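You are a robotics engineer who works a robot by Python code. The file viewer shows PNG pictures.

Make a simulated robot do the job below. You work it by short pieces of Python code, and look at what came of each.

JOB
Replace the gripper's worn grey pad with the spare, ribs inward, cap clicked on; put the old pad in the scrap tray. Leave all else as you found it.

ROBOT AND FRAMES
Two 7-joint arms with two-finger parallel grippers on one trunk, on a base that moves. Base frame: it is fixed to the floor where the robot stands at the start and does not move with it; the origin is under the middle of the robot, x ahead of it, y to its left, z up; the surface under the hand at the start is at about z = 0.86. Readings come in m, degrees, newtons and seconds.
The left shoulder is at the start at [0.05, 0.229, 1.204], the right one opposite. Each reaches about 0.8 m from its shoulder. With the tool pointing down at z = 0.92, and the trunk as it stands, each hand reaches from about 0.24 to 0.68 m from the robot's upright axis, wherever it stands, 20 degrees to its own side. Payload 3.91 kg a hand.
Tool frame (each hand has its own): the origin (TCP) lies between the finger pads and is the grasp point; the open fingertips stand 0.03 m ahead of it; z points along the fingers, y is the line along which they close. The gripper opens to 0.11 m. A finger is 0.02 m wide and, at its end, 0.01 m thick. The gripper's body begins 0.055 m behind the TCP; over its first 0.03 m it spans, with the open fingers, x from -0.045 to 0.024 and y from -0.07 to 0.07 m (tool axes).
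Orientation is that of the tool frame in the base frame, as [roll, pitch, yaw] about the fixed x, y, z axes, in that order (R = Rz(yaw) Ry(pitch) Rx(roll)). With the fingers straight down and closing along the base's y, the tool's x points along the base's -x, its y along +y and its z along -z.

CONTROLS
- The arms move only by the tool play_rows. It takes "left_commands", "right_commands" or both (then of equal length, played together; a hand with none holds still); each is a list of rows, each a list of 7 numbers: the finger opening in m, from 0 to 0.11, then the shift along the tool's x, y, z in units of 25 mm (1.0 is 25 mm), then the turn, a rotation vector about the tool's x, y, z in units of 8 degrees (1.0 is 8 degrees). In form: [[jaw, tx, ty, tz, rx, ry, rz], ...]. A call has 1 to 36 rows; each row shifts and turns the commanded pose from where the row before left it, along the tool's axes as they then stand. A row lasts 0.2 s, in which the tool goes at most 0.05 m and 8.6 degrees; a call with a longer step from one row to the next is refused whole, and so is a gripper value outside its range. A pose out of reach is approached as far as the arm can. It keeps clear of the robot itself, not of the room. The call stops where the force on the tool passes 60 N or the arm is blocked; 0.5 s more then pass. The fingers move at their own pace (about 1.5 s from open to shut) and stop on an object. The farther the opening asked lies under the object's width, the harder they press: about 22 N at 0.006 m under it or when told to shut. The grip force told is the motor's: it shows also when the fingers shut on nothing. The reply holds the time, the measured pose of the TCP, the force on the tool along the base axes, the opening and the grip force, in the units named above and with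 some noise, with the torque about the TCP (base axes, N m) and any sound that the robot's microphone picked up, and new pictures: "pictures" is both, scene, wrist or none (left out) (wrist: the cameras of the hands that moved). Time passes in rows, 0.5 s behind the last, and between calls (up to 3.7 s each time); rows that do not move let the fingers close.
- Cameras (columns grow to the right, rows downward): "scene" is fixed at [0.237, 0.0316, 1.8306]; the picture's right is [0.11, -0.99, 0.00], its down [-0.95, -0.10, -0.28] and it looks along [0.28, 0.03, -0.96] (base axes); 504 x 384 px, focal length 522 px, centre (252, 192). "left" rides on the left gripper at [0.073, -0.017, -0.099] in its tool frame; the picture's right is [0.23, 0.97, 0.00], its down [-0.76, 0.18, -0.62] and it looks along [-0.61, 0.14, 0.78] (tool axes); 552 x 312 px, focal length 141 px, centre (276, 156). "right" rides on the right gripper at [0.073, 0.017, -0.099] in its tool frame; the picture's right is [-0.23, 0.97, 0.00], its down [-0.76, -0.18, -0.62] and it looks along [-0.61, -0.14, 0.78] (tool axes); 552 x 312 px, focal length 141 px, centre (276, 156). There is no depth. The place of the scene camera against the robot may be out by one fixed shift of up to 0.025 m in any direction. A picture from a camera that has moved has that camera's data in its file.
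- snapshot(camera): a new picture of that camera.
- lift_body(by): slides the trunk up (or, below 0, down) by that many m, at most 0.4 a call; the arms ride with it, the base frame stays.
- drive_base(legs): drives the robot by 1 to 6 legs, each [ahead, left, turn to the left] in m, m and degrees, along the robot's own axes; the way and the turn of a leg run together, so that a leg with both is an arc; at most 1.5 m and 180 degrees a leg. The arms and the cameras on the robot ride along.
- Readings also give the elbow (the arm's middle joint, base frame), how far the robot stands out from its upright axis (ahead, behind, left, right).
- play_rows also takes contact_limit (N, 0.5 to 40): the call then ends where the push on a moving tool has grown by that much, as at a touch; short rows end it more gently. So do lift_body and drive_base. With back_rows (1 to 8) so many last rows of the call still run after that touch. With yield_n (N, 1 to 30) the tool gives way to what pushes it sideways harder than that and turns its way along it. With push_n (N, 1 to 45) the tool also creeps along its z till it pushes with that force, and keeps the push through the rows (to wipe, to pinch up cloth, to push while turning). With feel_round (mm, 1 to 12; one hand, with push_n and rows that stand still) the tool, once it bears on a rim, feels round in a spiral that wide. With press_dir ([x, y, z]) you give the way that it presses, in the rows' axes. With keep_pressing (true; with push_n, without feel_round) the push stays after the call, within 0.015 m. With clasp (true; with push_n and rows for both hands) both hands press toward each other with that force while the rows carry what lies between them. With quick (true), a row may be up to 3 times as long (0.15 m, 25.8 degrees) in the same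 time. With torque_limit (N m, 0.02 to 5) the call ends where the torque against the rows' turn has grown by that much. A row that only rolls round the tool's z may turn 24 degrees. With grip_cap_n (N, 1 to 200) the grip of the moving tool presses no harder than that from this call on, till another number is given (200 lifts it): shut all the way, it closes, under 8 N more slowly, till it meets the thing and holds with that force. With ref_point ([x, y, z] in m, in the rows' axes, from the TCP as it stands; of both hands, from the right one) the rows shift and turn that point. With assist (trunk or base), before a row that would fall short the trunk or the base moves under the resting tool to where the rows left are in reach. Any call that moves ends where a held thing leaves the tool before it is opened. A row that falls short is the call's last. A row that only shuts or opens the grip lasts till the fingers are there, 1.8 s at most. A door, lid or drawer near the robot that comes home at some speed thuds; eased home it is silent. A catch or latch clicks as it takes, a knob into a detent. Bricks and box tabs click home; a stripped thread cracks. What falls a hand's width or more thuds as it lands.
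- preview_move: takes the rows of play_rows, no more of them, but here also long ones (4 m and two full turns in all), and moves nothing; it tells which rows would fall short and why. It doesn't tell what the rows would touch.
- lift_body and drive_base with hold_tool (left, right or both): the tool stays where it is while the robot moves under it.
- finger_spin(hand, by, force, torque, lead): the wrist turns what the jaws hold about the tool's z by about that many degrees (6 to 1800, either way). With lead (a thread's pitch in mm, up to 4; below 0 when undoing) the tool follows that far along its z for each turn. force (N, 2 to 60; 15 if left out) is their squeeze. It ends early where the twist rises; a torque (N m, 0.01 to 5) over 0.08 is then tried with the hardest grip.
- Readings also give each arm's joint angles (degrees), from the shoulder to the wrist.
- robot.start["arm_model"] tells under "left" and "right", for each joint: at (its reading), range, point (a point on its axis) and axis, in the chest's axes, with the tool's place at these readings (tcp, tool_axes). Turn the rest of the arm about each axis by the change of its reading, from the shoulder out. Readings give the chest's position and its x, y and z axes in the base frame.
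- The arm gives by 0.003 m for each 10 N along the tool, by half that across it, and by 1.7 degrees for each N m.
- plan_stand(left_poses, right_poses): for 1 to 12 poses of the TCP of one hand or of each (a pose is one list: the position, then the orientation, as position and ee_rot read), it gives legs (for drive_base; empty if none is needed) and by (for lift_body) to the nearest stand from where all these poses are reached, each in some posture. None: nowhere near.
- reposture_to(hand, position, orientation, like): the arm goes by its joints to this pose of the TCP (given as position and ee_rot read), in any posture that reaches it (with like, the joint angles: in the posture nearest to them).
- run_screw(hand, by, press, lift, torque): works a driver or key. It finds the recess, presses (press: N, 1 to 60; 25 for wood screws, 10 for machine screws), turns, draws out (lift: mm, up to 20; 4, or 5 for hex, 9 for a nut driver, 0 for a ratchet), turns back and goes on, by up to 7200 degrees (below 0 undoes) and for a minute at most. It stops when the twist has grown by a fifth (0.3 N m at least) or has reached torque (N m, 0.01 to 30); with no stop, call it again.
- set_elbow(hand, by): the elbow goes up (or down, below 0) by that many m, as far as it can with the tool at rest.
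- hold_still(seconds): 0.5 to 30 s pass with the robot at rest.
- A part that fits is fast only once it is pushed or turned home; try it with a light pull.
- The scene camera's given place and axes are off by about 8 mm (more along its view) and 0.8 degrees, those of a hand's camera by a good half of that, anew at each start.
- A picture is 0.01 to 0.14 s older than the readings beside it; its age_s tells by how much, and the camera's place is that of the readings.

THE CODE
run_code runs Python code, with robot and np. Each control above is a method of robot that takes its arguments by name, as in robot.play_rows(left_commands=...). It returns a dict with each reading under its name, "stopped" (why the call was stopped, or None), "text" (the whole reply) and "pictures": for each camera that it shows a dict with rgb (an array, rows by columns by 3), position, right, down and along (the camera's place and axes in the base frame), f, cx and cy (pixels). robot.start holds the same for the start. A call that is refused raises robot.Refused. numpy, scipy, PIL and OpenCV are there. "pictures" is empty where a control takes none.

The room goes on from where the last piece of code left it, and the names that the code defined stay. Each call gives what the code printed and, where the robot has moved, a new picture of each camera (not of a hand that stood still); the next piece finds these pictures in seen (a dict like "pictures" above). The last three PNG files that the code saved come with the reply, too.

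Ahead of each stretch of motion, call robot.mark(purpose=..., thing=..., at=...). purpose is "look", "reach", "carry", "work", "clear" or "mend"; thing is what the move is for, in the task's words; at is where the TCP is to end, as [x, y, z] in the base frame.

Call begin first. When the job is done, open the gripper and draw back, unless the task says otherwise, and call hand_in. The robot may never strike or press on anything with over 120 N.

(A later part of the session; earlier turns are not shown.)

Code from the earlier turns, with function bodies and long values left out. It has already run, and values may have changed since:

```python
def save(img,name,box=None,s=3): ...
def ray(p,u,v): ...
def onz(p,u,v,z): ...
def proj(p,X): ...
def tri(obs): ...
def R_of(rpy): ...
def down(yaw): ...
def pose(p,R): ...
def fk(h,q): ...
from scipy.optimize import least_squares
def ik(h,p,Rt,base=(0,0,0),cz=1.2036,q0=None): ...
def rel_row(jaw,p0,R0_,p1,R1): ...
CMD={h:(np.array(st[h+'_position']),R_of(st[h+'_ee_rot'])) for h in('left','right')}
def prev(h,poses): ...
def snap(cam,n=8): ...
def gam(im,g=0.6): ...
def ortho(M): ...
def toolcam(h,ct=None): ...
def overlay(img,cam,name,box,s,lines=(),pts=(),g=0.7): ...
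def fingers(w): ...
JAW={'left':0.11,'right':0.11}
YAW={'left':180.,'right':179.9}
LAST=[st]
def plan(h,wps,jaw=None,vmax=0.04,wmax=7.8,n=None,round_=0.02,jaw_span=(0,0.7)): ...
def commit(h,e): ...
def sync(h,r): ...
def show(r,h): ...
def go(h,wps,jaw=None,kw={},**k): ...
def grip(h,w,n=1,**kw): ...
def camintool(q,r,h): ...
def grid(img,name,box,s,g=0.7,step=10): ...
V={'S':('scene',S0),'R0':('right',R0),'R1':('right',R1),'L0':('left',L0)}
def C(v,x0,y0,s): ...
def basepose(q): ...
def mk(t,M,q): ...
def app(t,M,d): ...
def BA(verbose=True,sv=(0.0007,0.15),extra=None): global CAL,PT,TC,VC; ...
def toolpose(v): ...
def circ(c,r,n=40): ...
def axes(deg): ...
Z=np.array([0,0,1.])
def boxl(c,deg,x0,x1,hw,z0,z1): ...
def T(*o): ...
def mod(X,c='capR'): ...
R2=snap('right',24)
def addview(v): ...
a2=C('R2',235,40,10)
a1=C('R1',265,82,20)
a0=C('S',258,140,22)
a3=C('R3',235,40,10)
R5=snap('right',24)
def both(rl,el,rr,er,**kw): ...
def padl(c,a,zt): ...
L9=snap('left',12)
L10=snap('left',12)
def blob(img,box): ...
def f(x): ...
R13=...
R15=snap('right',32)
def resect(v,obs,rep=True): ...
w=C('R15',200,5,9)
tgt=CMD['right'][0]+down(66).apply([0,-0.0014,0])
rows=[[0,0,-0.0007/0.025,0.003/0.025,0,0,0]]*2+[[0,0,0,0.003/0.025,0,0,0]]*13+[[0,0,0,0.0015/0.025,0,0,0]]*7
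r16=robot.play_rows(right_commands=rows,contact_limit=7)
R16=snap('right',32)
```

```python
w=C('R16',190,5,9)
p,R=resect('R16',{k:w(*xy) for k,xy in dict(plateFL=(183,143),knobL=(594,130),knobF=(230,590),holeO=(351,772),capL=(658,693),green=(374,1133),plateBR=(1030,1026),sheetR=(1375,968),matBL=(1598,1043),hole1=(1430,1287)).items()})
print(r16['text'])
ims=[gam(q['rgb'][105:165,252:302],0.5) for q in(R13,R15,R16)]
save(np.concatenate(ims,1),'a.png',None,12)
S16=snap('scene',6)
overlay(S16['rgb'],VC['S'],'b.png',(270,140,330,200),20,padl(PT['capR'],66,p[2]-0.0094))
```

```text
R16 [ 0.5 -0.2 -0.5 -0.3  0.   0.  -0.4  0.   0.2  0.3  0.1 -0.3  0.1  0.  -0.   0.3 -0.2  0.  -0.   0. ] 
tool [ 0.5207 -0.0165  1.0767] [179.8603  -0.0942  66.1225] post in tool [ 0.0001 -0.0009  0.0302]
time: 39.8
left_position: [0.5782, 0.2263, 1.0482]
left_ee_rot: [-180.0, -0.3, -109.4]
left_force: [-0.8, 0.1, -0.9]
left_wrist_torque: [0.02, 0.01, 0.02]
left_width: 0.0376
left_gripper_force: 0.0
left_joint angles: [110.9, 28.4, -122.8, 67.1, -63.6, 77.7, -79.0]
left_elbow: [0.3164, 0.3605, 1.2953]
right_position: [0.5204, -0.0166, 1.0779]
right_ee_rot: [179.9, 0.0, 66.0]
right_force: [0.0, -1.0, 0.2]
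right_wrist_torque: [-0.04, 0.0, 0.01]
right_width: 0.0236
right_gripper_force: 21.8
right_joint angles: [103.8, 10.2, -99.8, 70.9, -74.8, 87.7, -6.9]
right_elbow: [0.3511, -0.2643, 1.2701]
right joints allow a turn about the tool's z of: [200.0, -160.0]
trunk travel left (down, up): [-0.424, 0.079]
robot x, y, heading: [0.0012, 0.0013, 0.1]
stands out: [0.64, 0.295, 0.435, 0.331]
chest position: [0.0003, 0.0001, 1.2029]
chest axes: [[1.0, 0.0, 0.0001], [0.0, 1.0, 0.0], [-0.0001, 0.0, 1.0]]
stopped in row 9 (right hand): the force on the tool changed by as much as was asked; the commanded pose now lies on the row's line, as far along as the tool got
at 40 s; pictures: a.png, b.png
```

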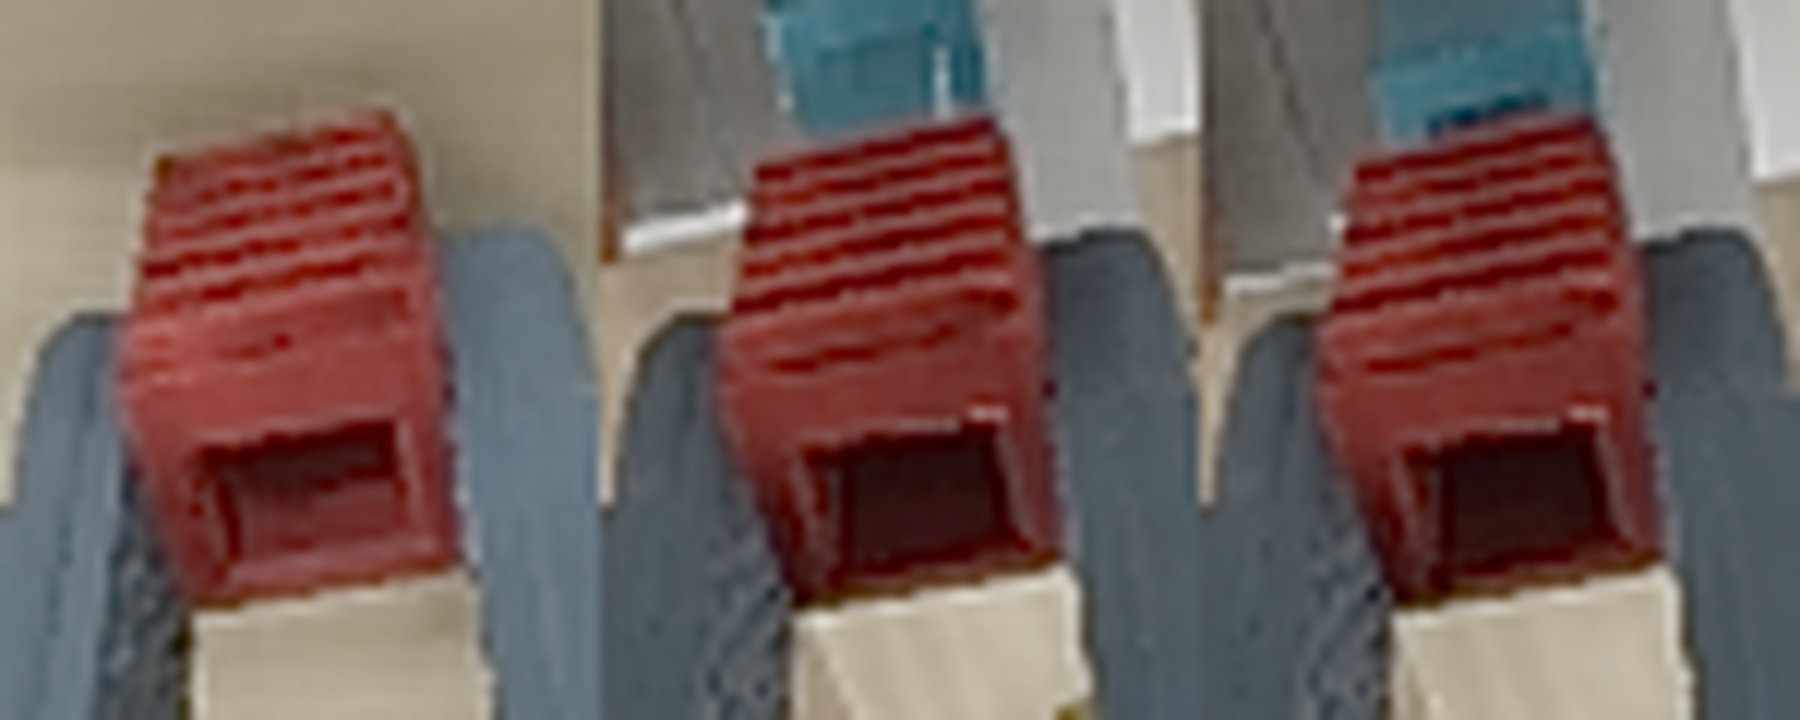

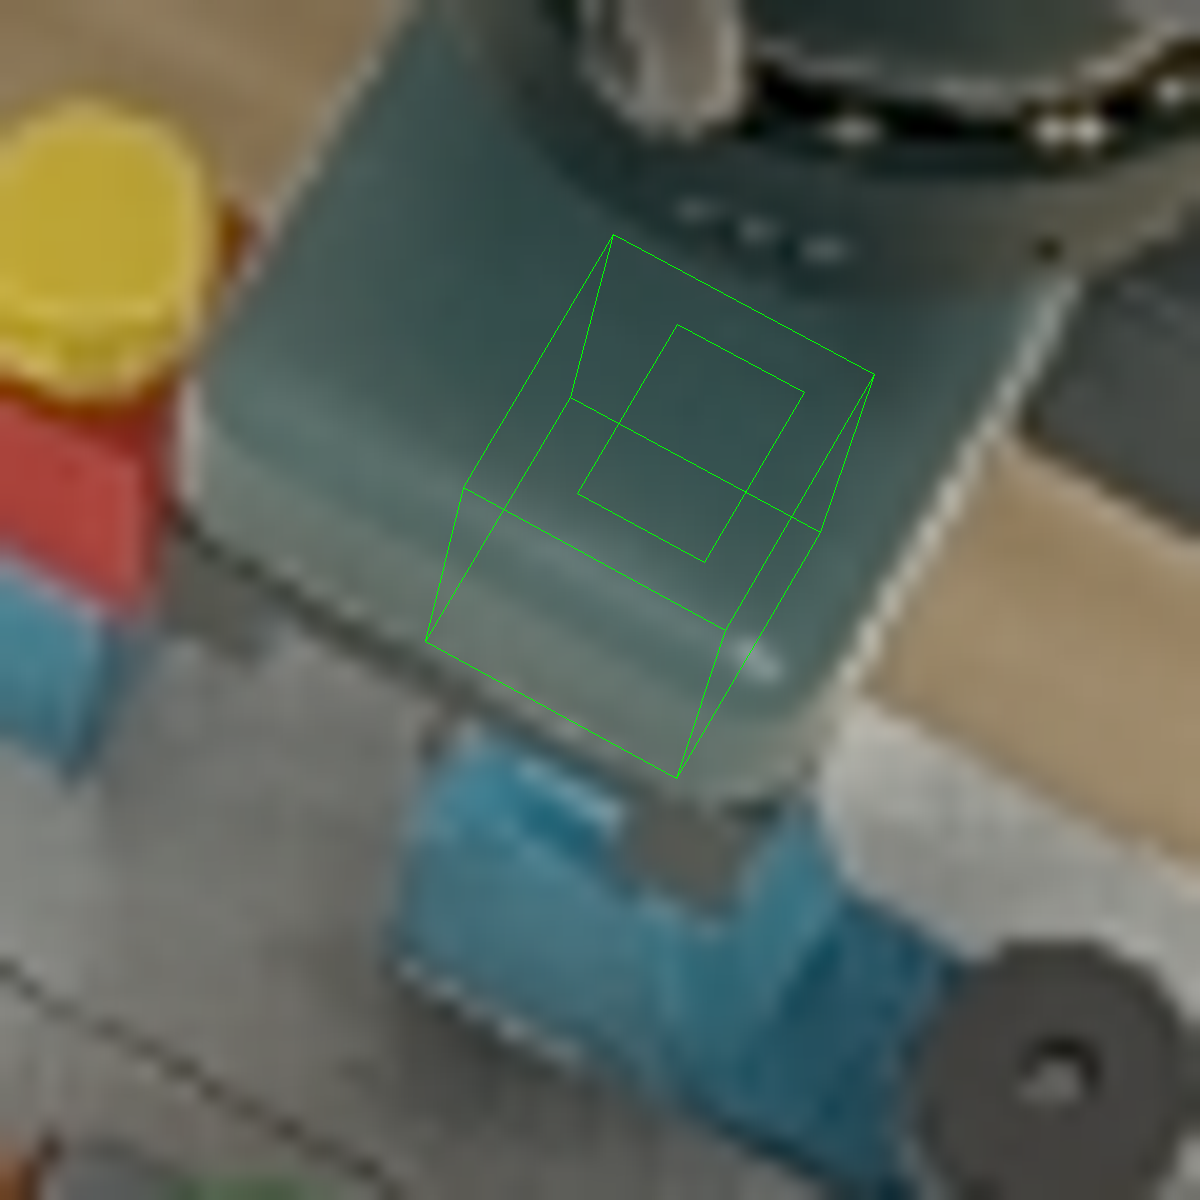

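```python
O=[('fto',a2(1030,745)),('fti',a2(783,793)),('fbo',a2(925,618)),('bti',a2(815,997)),
('fto',a1(1335,330)),('fti',a1(965,418)),('fbo',a1(1185,190)),('bti',a1(985,770)),
('fto',a0(150,385)),('fti',a0(430,530)),('bti',a0(590,262)),('fbo',a0(138,535)),
('fto',a3(1012,722)),('fbo',a3(908,600)),('fti',a3(768,775)),('bti',a3(797,972)),
('fto',w(527,595)),('fbo',w(578,550)),('bbo',w(767,499)),('bto',w(771,531))]
def f(x):
    xo,xi,hw,zt,zb=x; ex,ey=axes(246); r=[]
    for k,(v,u,w_) in O:
        X=PT['capL']+ex*(xo if k[2]=='o' else xi)+ey*(-hw if k[0]=='f' else hw)+Z*(zt if k[1]=='t' else zb); r+=list(proj(VC[v],X)-[u,w_])
    return r
s=least_squares(f,[-.009,.014,.012,-.014,-.05],x_scale=.001); print(s.x,np.round(s.fun,1))
xo,xi,hw,zt,zb=s.x; cl=PT['capL']
L=boxl(cl,246,xo,xi,hw,cl[2]+zb,cl[2]+zt)+boxl(cl,246,xi,xi+0.002,0.011,cl[2]+zb+0.002,cl[2]+zt-0.002)+[circ(cl,0.01)]
overlay(R16['rgb'],VC['R16'],'a.png',(240,52,290,105),24,L)
overlay(R2['rgb'],VC['R2'],'b.png',(298,95,350,148),24,L)
H=zt-zb
for bx in (0.0,):
    L=boxl([bx,0,0],0,xo,xi,hw,0.0453-H,0.0453)+boxl([bx,0,0],0,xi,xi+0.002,0.011,0.0473-H,0.0433)+boxl([bx,0,0],0,-.0066,.0066,0.009,0.0453-H,0.0453-H)[:1]
overlay(R15['rgb'],TC['right'],'c.png',(252,108,302,161),24,L,g=0.5)
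```

```text
[-0.0091  0.0131  0.0117 -0.0128 -0.0479] [ 0.2 -0.2  0.8  0.   0.2 -0.  -1.1 -0.  -0.2  0.5 -0.1  0.3 -0.3 -0.   0.1 -0.   0.5 -0.3 -0.2 -0.4 -0.3 -0.   0.4  0.3  0.2 -0.5 -0.1 -0.   0.5
 -0.7 -0.8  0.4 -0.1  0.2 -0.7  0.2 -0.2 -0.2 -0.9  0.1]
at 40 s; pictures: a.png, b.png, c.png
```

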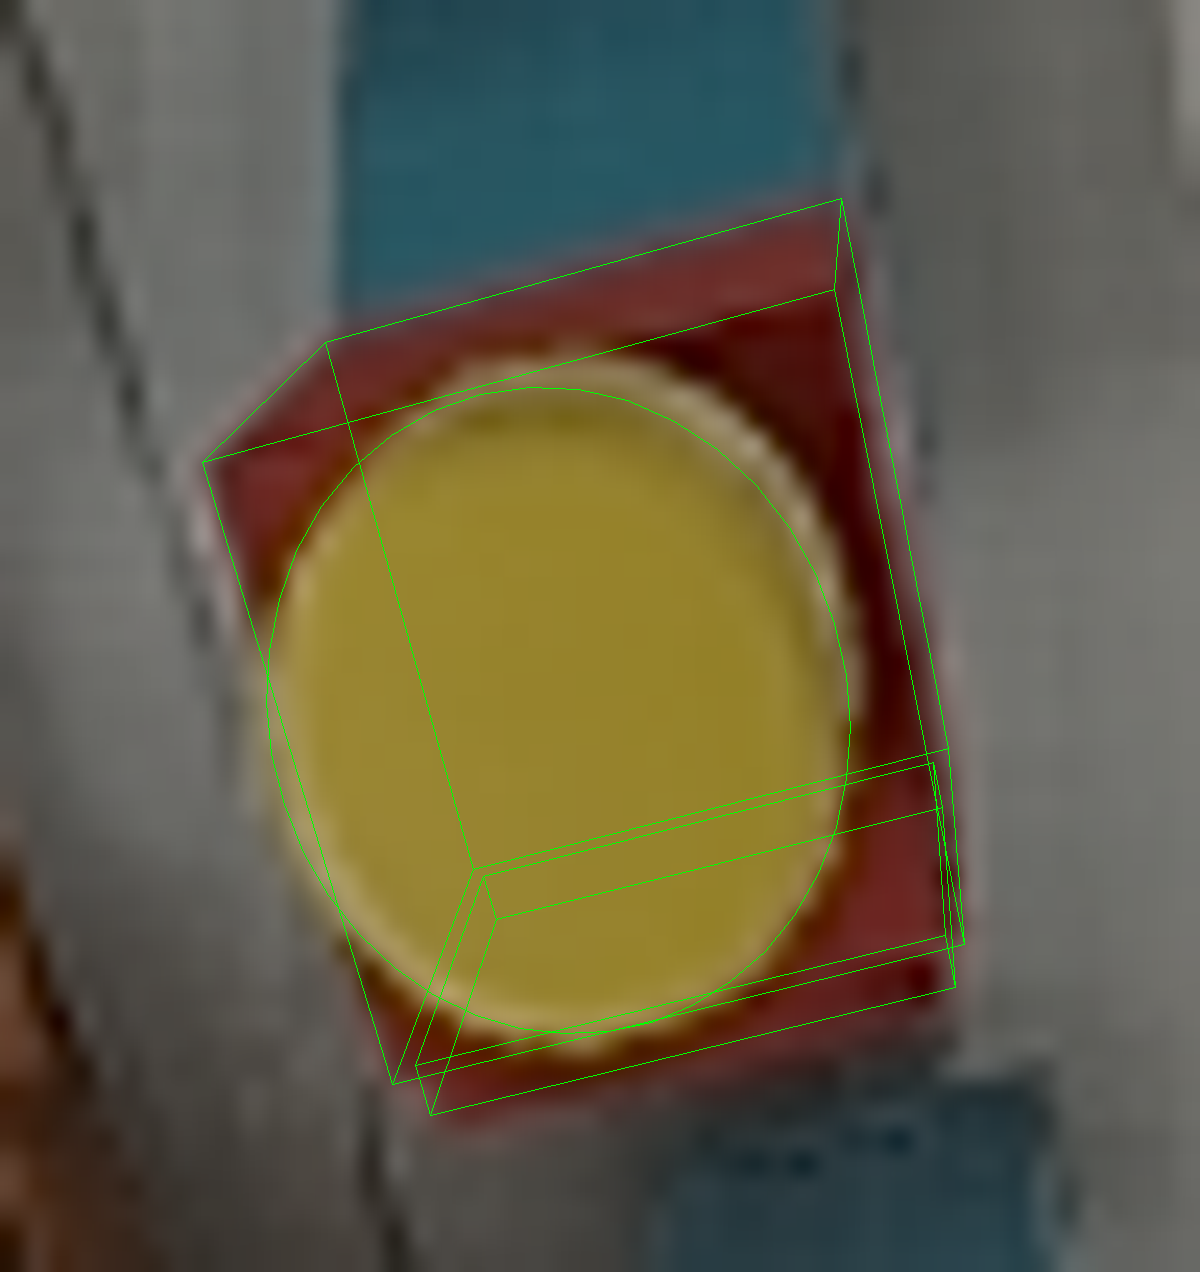

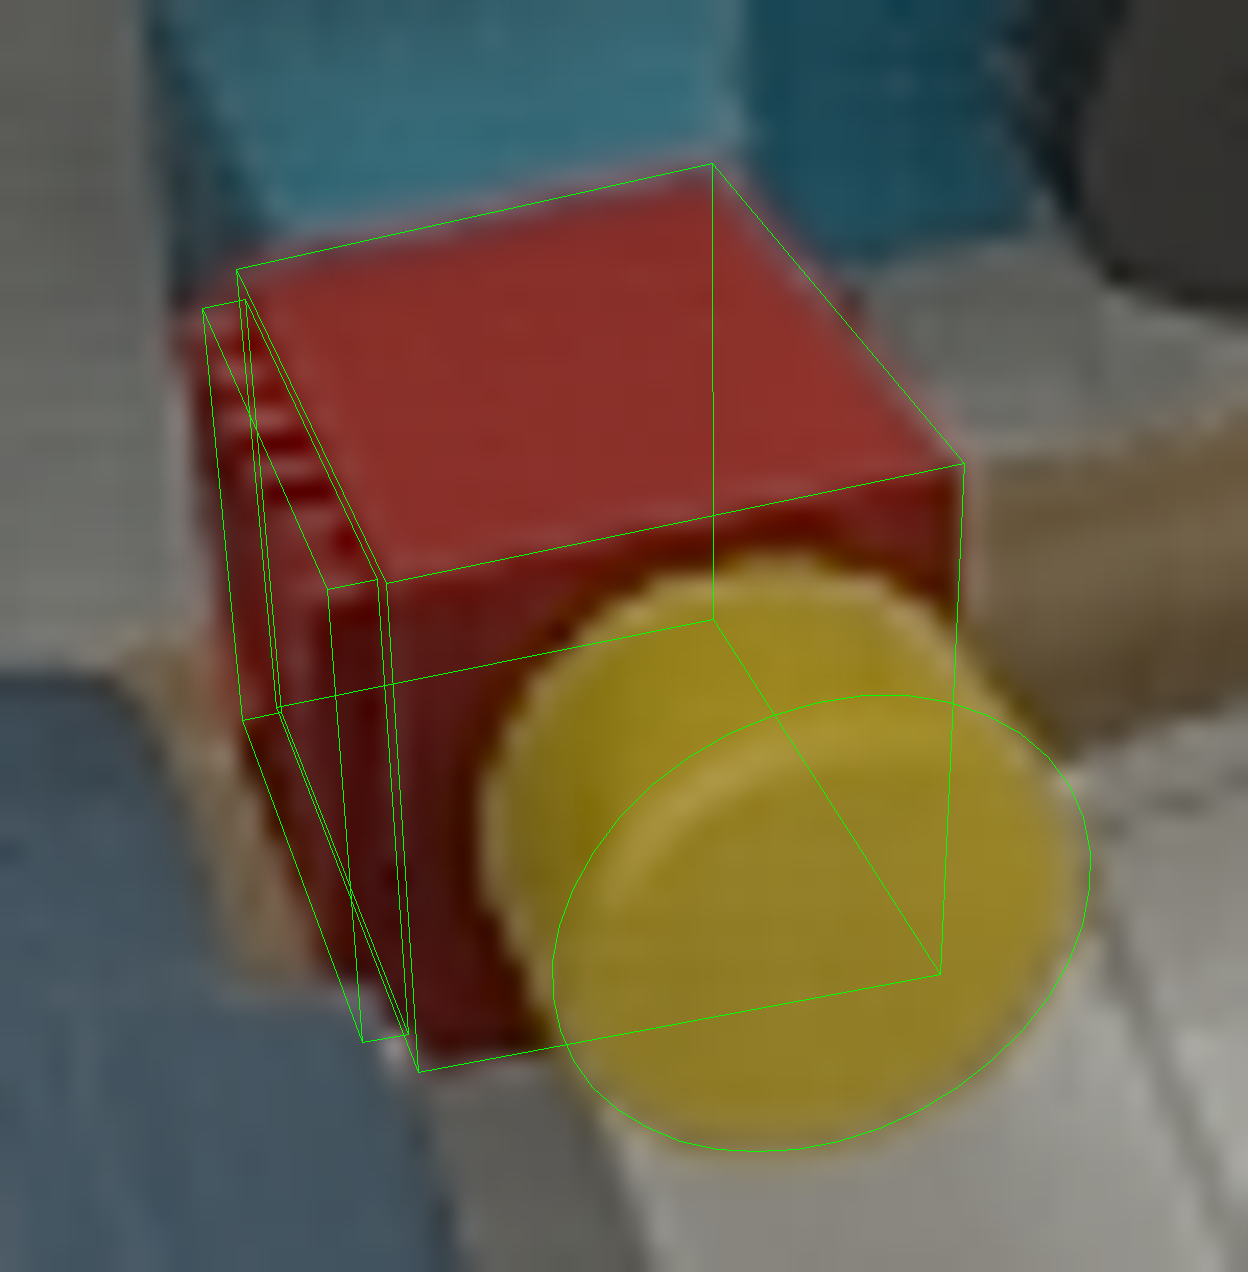

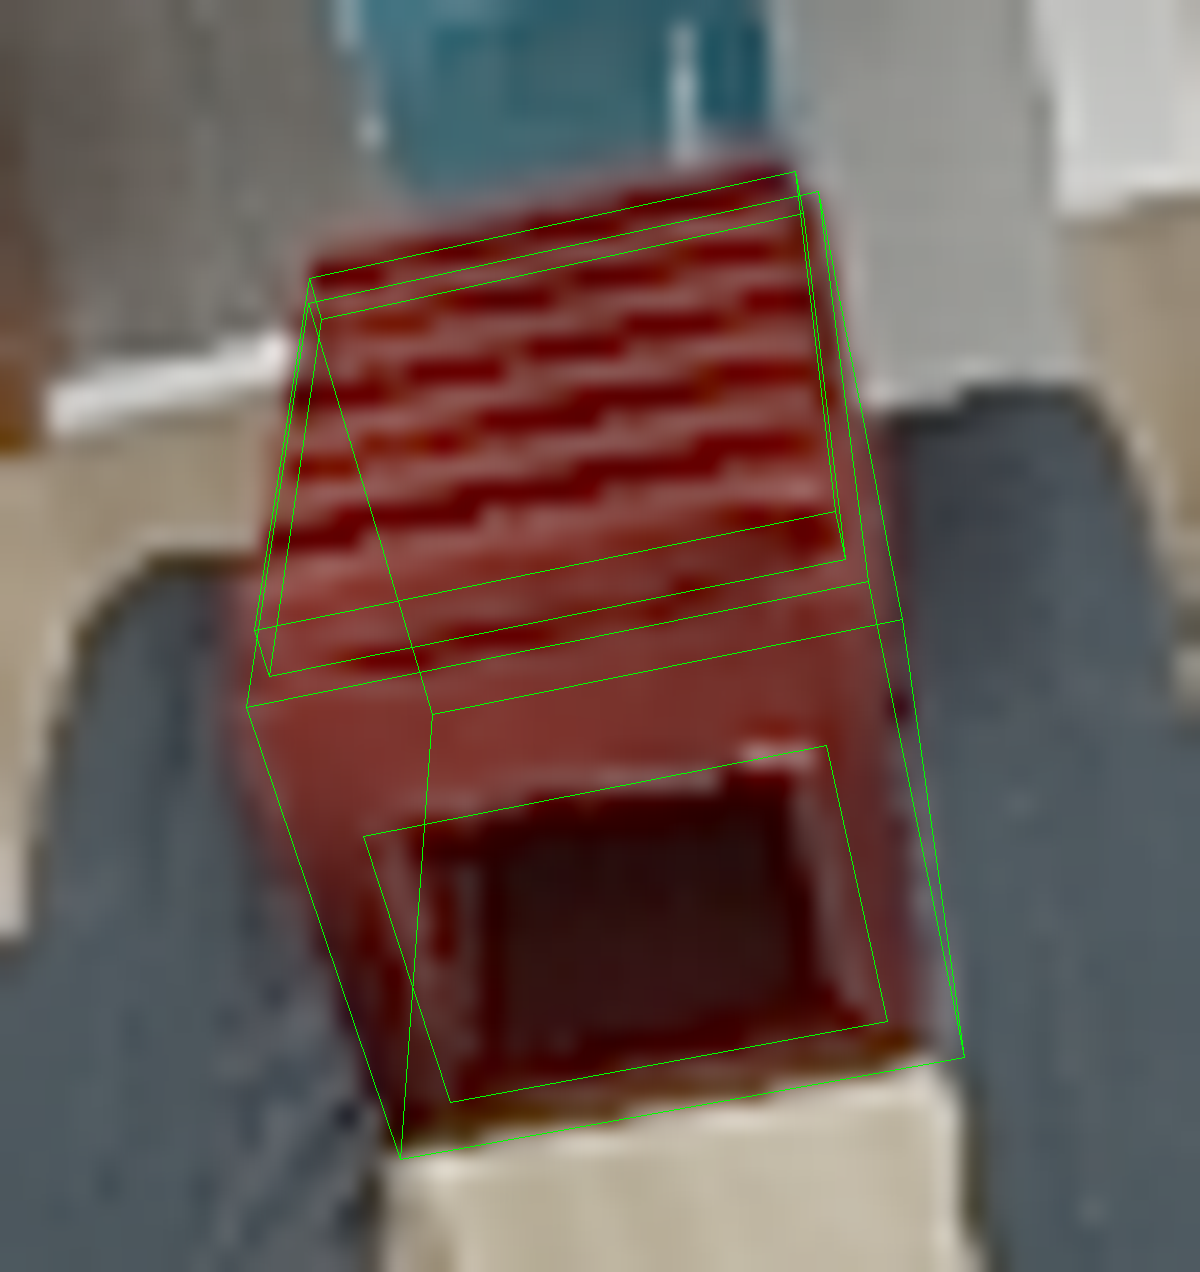

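```python
rows=[[0,-0.0005/0.025,-0.0006/0.025,0.0005/0.025,0,0,0]]+[[0,0,0,0.0015/0.025,0,0,0]]*4+[[0,0,0,0.003/0.025,0,0,0]]*8+[[0,0,0,0.0015/0.025,0,0,0]]*7
r17=robot.play_rows(right_commands=rows,contact_limit=12); show(r17,'right'); LAST[0]=r17
R17=snap('right',32); V['R17']=('right',R17); p,R=addview('R17')
overlay(R17['rgb'],VC['R17'],'a.png',(185,0,375,180),8,[],list(PT.values()))
```

```text
t 41.7 stop stopped in row 7 (right hand): the force on the tool changed by as much as was asked; the commanded pose now lies on the row's line, as far along as the tool got | right [0.5195, -0.0171, 1.0756] [179.8, 0.0, 66.0] cmd [ 0.5204 -0.0175  1.093 ] F [-0.3, -0.8, -0.3] T [-0.06, 0.02, 0.03] w 0.0236 g 22.8 {"right joints allow a turn about the tool's z of": [200.0, -160.0], 'stopped in row 7 (right hand)': "the force on the tool changed by as much as was asked; the commanded pose now lies on the row's line, as far along as the tool got"}
R17 tool [ 0.5186 -0.0189  1.0755] [179.8475   0.0684  66.1803]
at 42 s; pictures: scene, a.png
```

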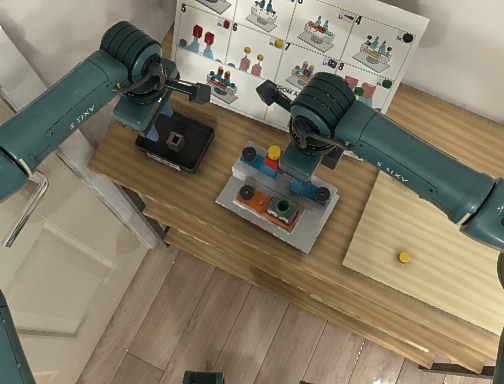

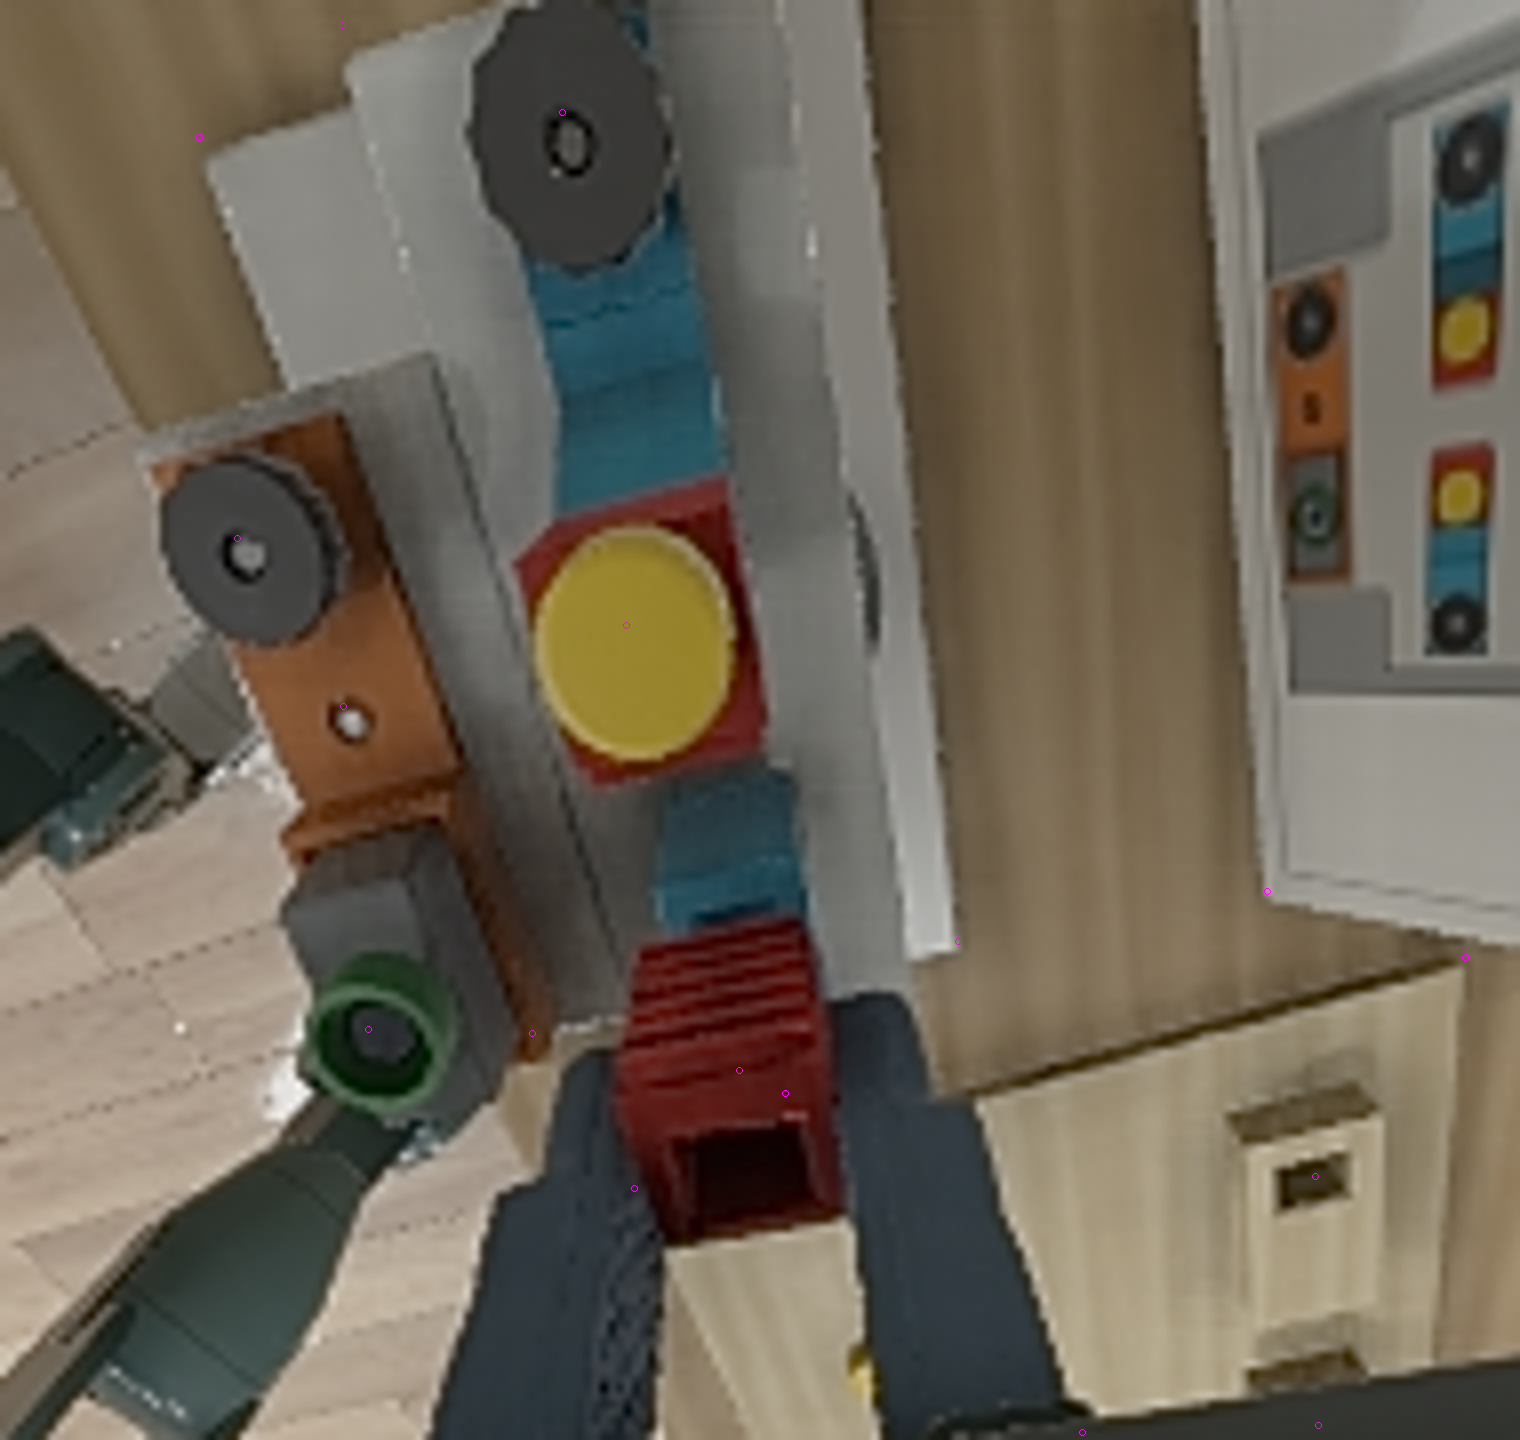

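```python
w=C('R17',185,0,8)
p,R=resect('R17',{k:w(*xy) for k,xy in dict(plateFL=(205,158),knobL=(571,143),knobF=(244,558),holeO=(351,721),capL=(632,650),green=(376,1047),plateBR=(958,949),sheetR=(1267,897),matBL=(1465,963),hole1=(1313,1181)).items()})
ims=[gam(q['rgb'][90:165,252:302],0.5) for q in(R15,R16,R17)]
save(np.concatenate(ims,1),'a.png',None,12)
c=PT['capR']; L=boxl(c,66,-0.005,0.005,0.0075,c[2]-0.048,c[2]-0.014)+boxl(c,66,-0.009,0.012,0.011,c[2]-0.048,c[2]-0.048)
overlay(R15['rgb'],VC['R15'],'b.png',(255,85,295,125),30,L,g=0.5)
im=np.concatenate([gam(L9['rgb'][120:170,255:295],0.55),gam(L10['rgb'][120:170,255:295],0.55),gam(R5['rgb'][90:140,258:298],0.55)],1); save(im,'c.png',None,15)
```

```text
R17 [ 0.1 -0.2 -0.4 -0.2  0.2  0.  -0.1  0.1  0.1  0.2 -0.  -0.7  0.1  0.  -0.1  0.2 -0.2  0.1  0.2  0.1] 
tool [ 0.5196 -0.0167  1.076 ] [179.8305   0.0504  66.1154] post in tool [ 0.0007 -0.      0.0295]
at 42 s; pictures: a.png, b.png, c.png
```

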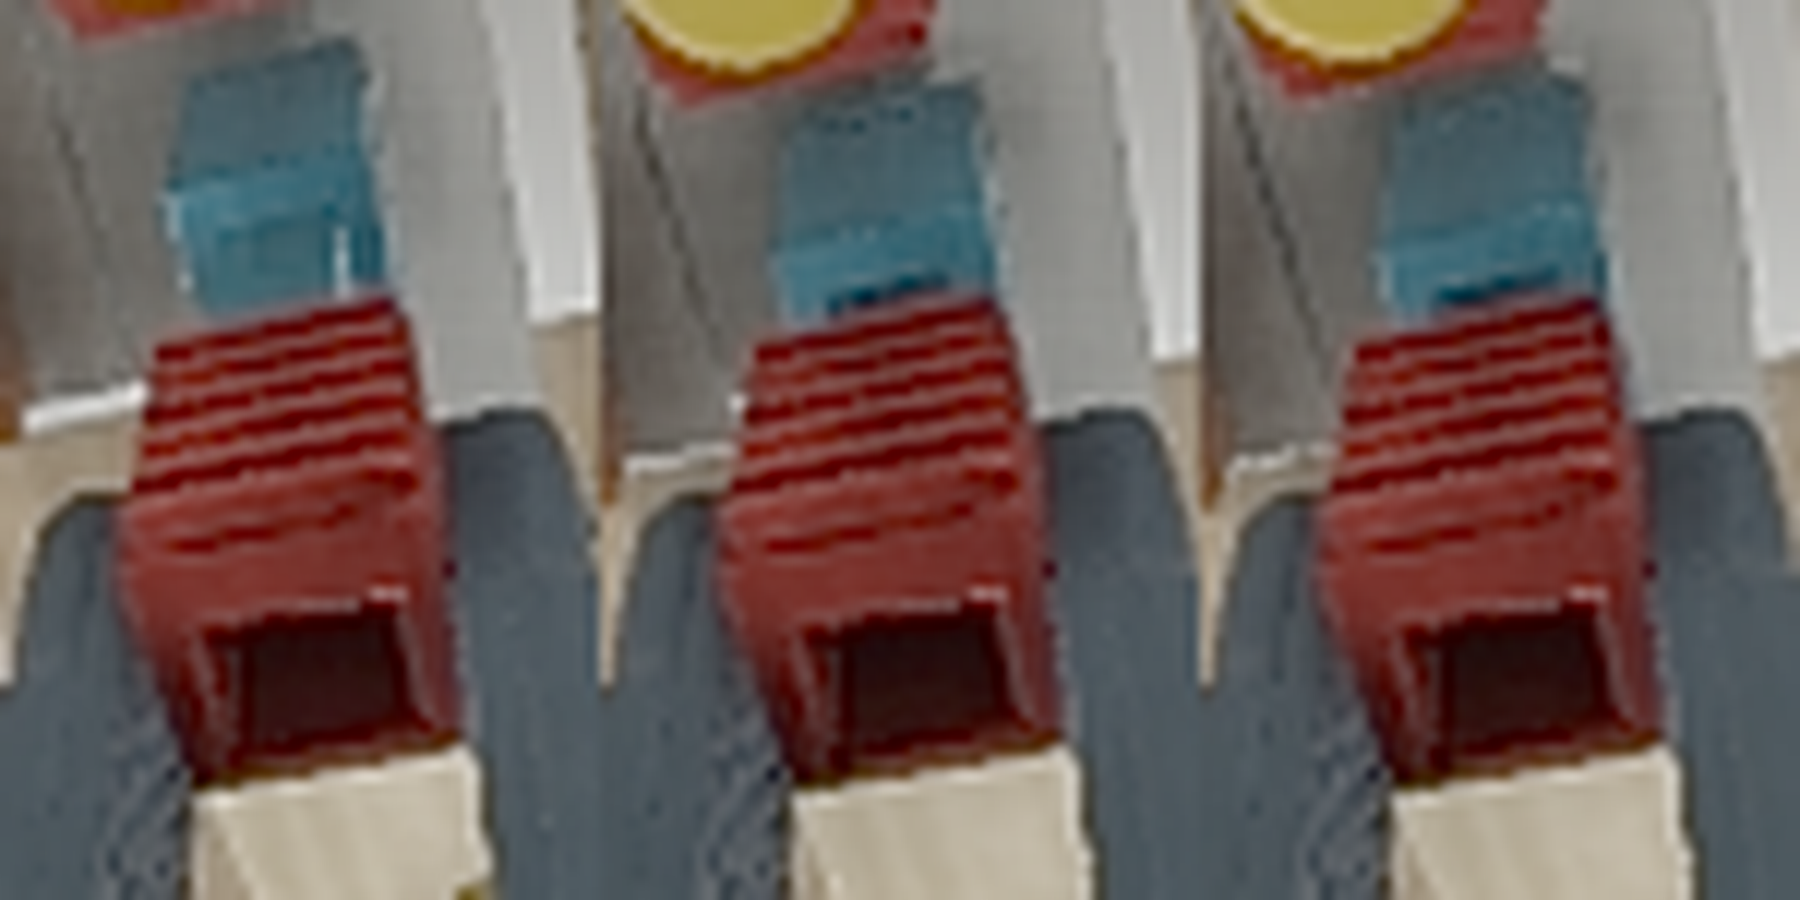

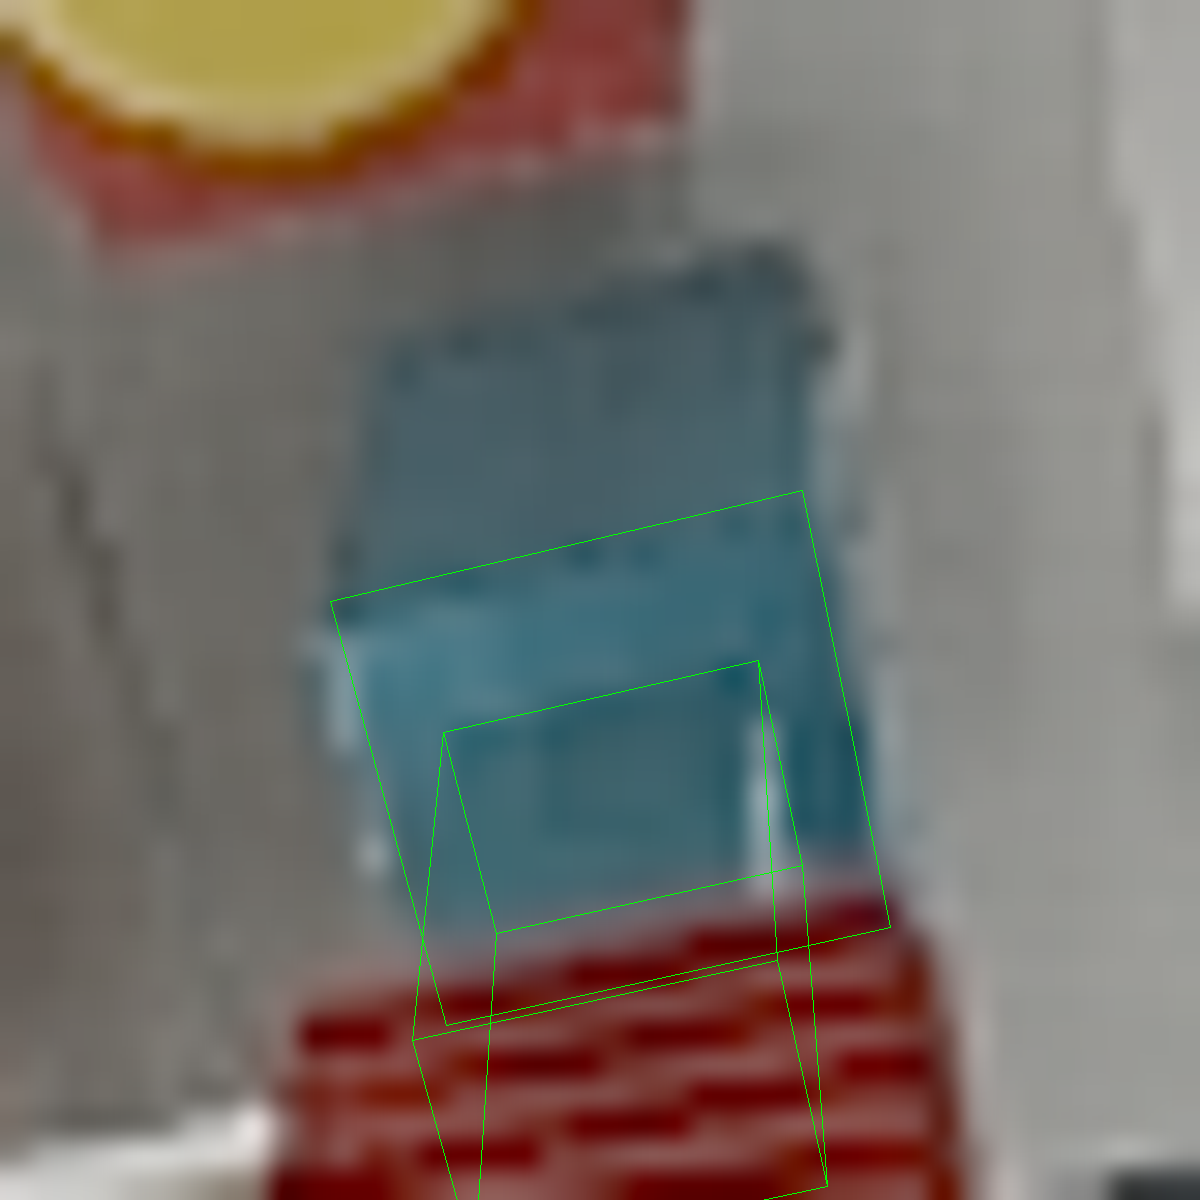

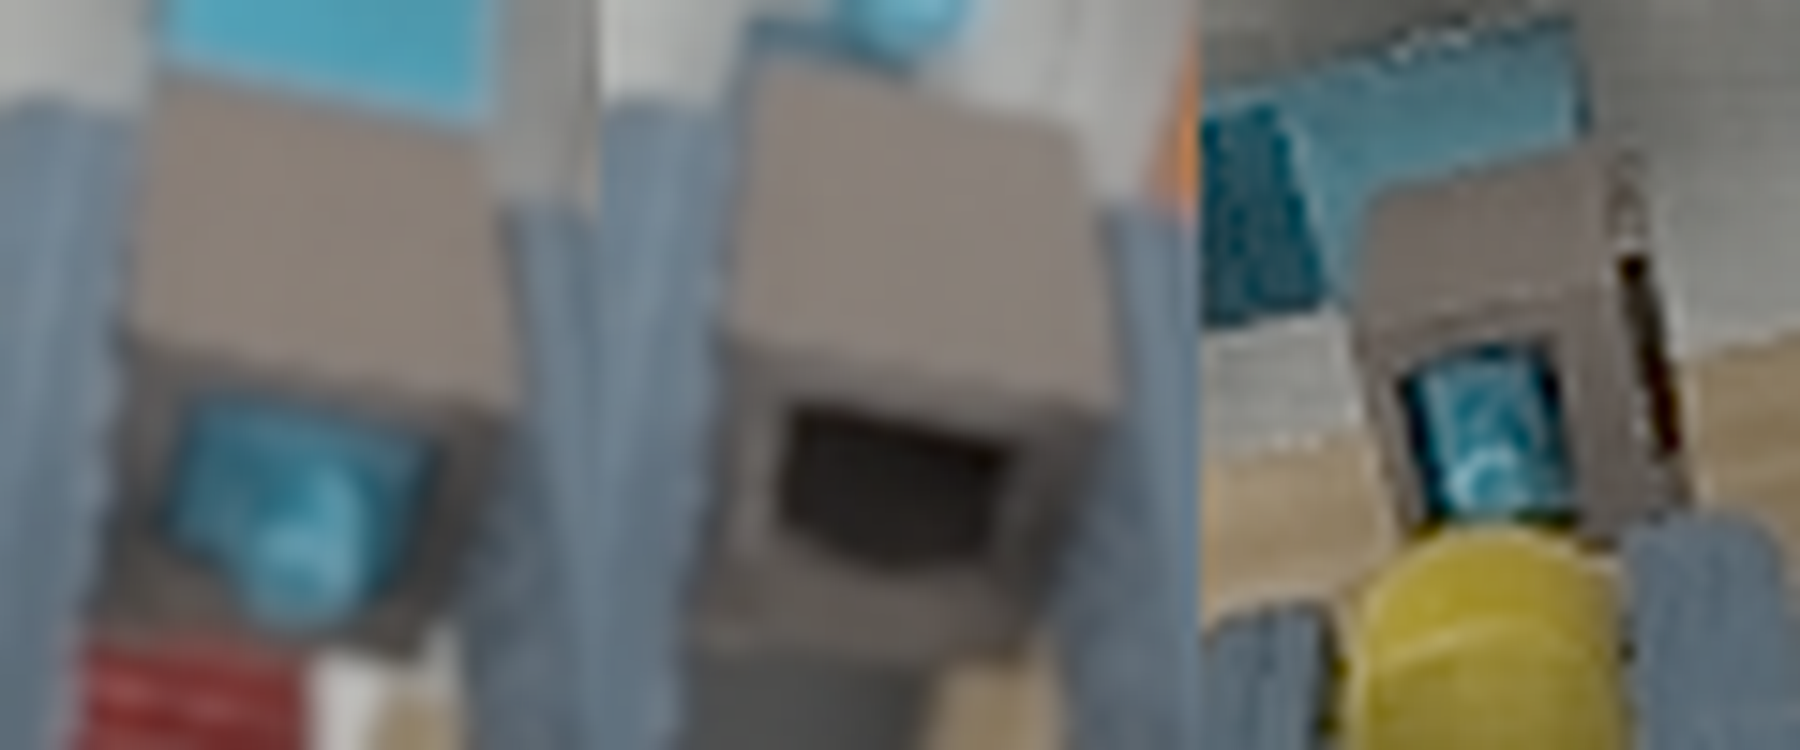

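```python
r18=robot.play_rows(right_commands=[[0]*7]*5,push_n=12,feel_round=2.5); show(r18,'right'); LAST[0]=r18
R18=snap('right',32); V['R18']=('right',R18); p,R=addview('R18')
overlay(R18['rgb'],VC['R18'],'a.png',(185,0,375,180),8,[],list(PT.values()))
```

```text
t 51.0 stop stopped in row 5 (right hand): it sank and bears again, or is held from two sides; the commanded pose is now the measured one | right [0.5188, -0.0177, 1.0418] [-179.9, -0.8, 66.4] cmd [ 0.5204 -0.0175  1.093 ] F [1.7, 2.9, 0.4] T [0.0, 0.01, 0.02] w 0.0236 g 22.7 {'left_mean force': [-0.01, 0.08, 0.02], 'right_mean force': [0.04, -0.62, 5.54], "right joints allow a turn about the tool's z of": [180.0, -160.0], 'the right tool went since the first touch': [-0.0001, -0.0014, 0.0001], 'stopped in row 5 (right hand)': 'it sank and bears again, or is held from two sides; the commanded pose is now the measured one'}
R18 tool [ 0.5172 -0.0182  1.0421] [-179.8461   -0.7871   66.4038]
at 51 s; pictures: scene, right, a.png
```

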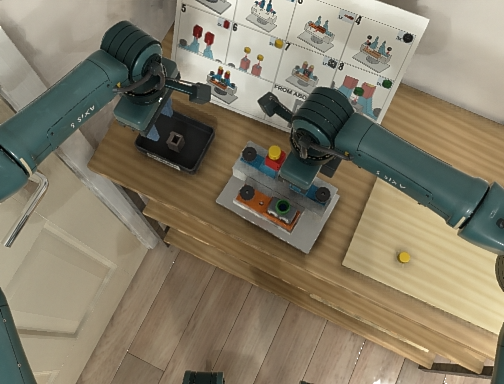

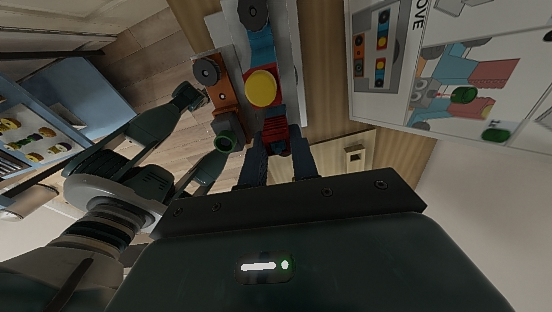

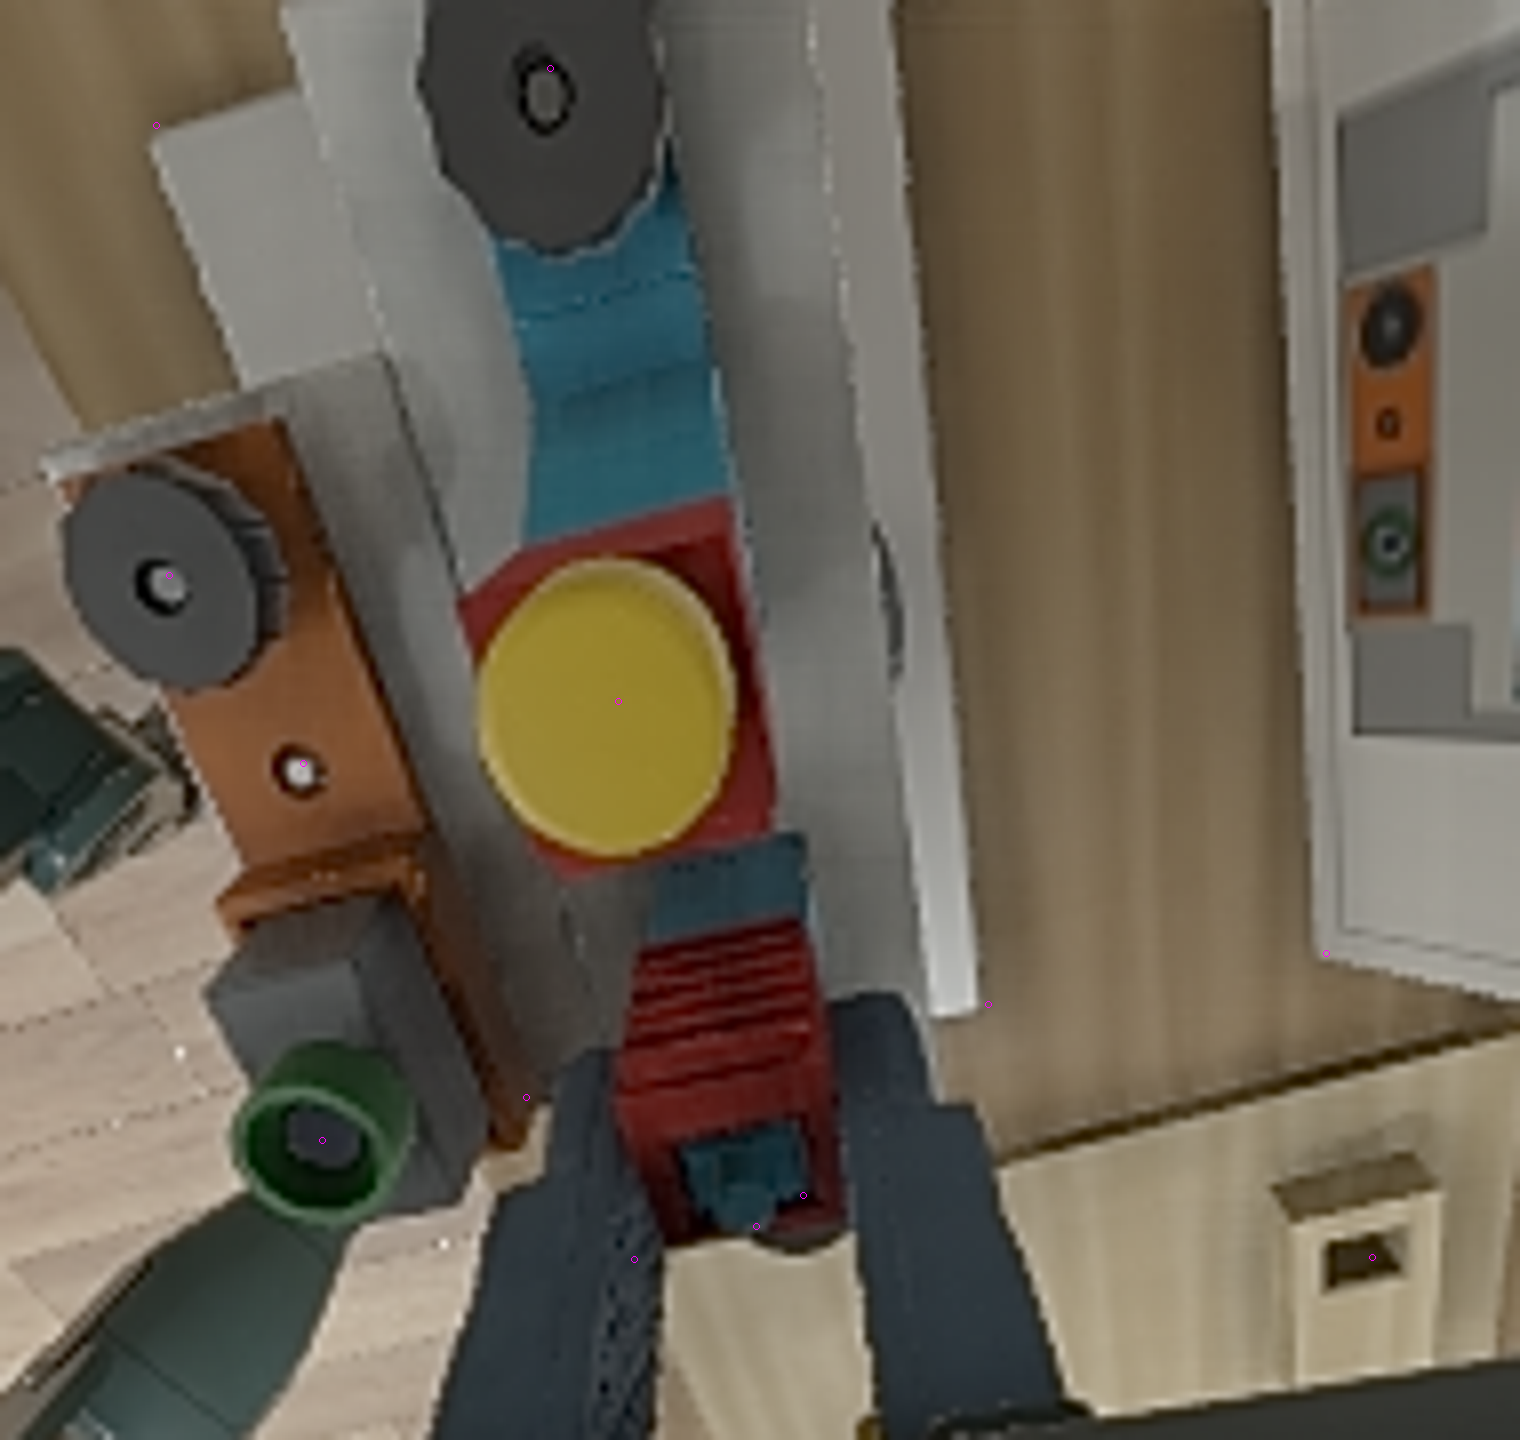

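```python
w=C('R18',185,0,8)
p,R=resect('R18',{k:w(*xy) for k,xy in dict(plateFL=(149,139),knobL=(545,91),knobF=(162,588),holeO=(299,771),capL=(604,716),green=(314,1153),plateBR=(981,1012),sheetR=(1318,955),hole1=(1364,1260)).items()})
sync('right',r18); CMD['right']=((CMD['right'][0]+p)/2,R); YAW['right']=66.4
p0=CMD['right'][0]; JAW['right']=0.036
robot.mark(purpose='clear',thing='spare pad on its post',at=[float(p0[0]),float(p0[1]),1.095])
grip('right',0.036)
robot.mark(purpose='reach',thing='cap on the mat',at=[0.429,-0.224,0.9])
r19=go('right',[(p0[0],p0[1],1.10,66.4),(0.50,-0.08,1.105,90),(0.44,-0.21,1.06,140),(0.429,-0.224,0.98,156),(0.429,-0.224,0.925,156)],vmax=0.035,round_=0.025)
if r19:
    R19=snap('right',24); V['R19']=('right',R19); p,R=addview('R19'); S19=snap('scene',6)
    cm=np.array([0.429,-0.224,0.8795])
    overlay(R19['rgb'],VC['R19'],'a.png',(240,90,320,160),16,[circ(cm,.01),circ(cm-Z*.013,.01)])
    overlay(S19['rgb'],VC['S'],'b.png',(258,140,320,192),22,padl(PT['capR'],66,PT['capR'][2]-0.0128))
```

```text
R18 [ 0.3 -0.2 -0.7 -0.2  0.2 -0.  -0.2  0.2 -0.   0.4  0.2 -0.7  0.1 -0.4 -0.   0.4  0.1  0.1] 
tool [ 0.5191 -0.0179  1.0425] [-179.9372   -0.8311   66.4141] post in tool [ 0.0021  0.0001 -0.004 ]
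t 51.5 stop None | right [0.5191, -0.0186, 1.0424] [-179.9, -0.8, 66.4] cmd [ 0.5189 -0.0178  1.0421] F [0.0, -0.1, -0.3] T [0.04, 0.0, -0.04] w 0.0363 g 0.1 {'left_mean force': [-0.05, 0.46, 0.15], 'right_mean force': [0.34, 0.87, 0.25], "right joints allow a turn about the tool's z of": [180.0, -160.0]}
t 55.6 stop None | right [0.4272, -0.2272, 0.927] [179.8, -0.1, 155.7] cmd [ 0.429 -0.224  0.925] F [1.0, 0.7, -0.3] T [0.01, 0.02, 0.02] w 0.0363 g 0.1 {"right joints allow a turn about the tool's z of": [270.0, -70.0]}
R19 tool [ 0.4272 -0.2281  0.9267] [179.9062  -0.1185 155.8702]
at 56 s; pictures: scene, right, a.png, b.png
```

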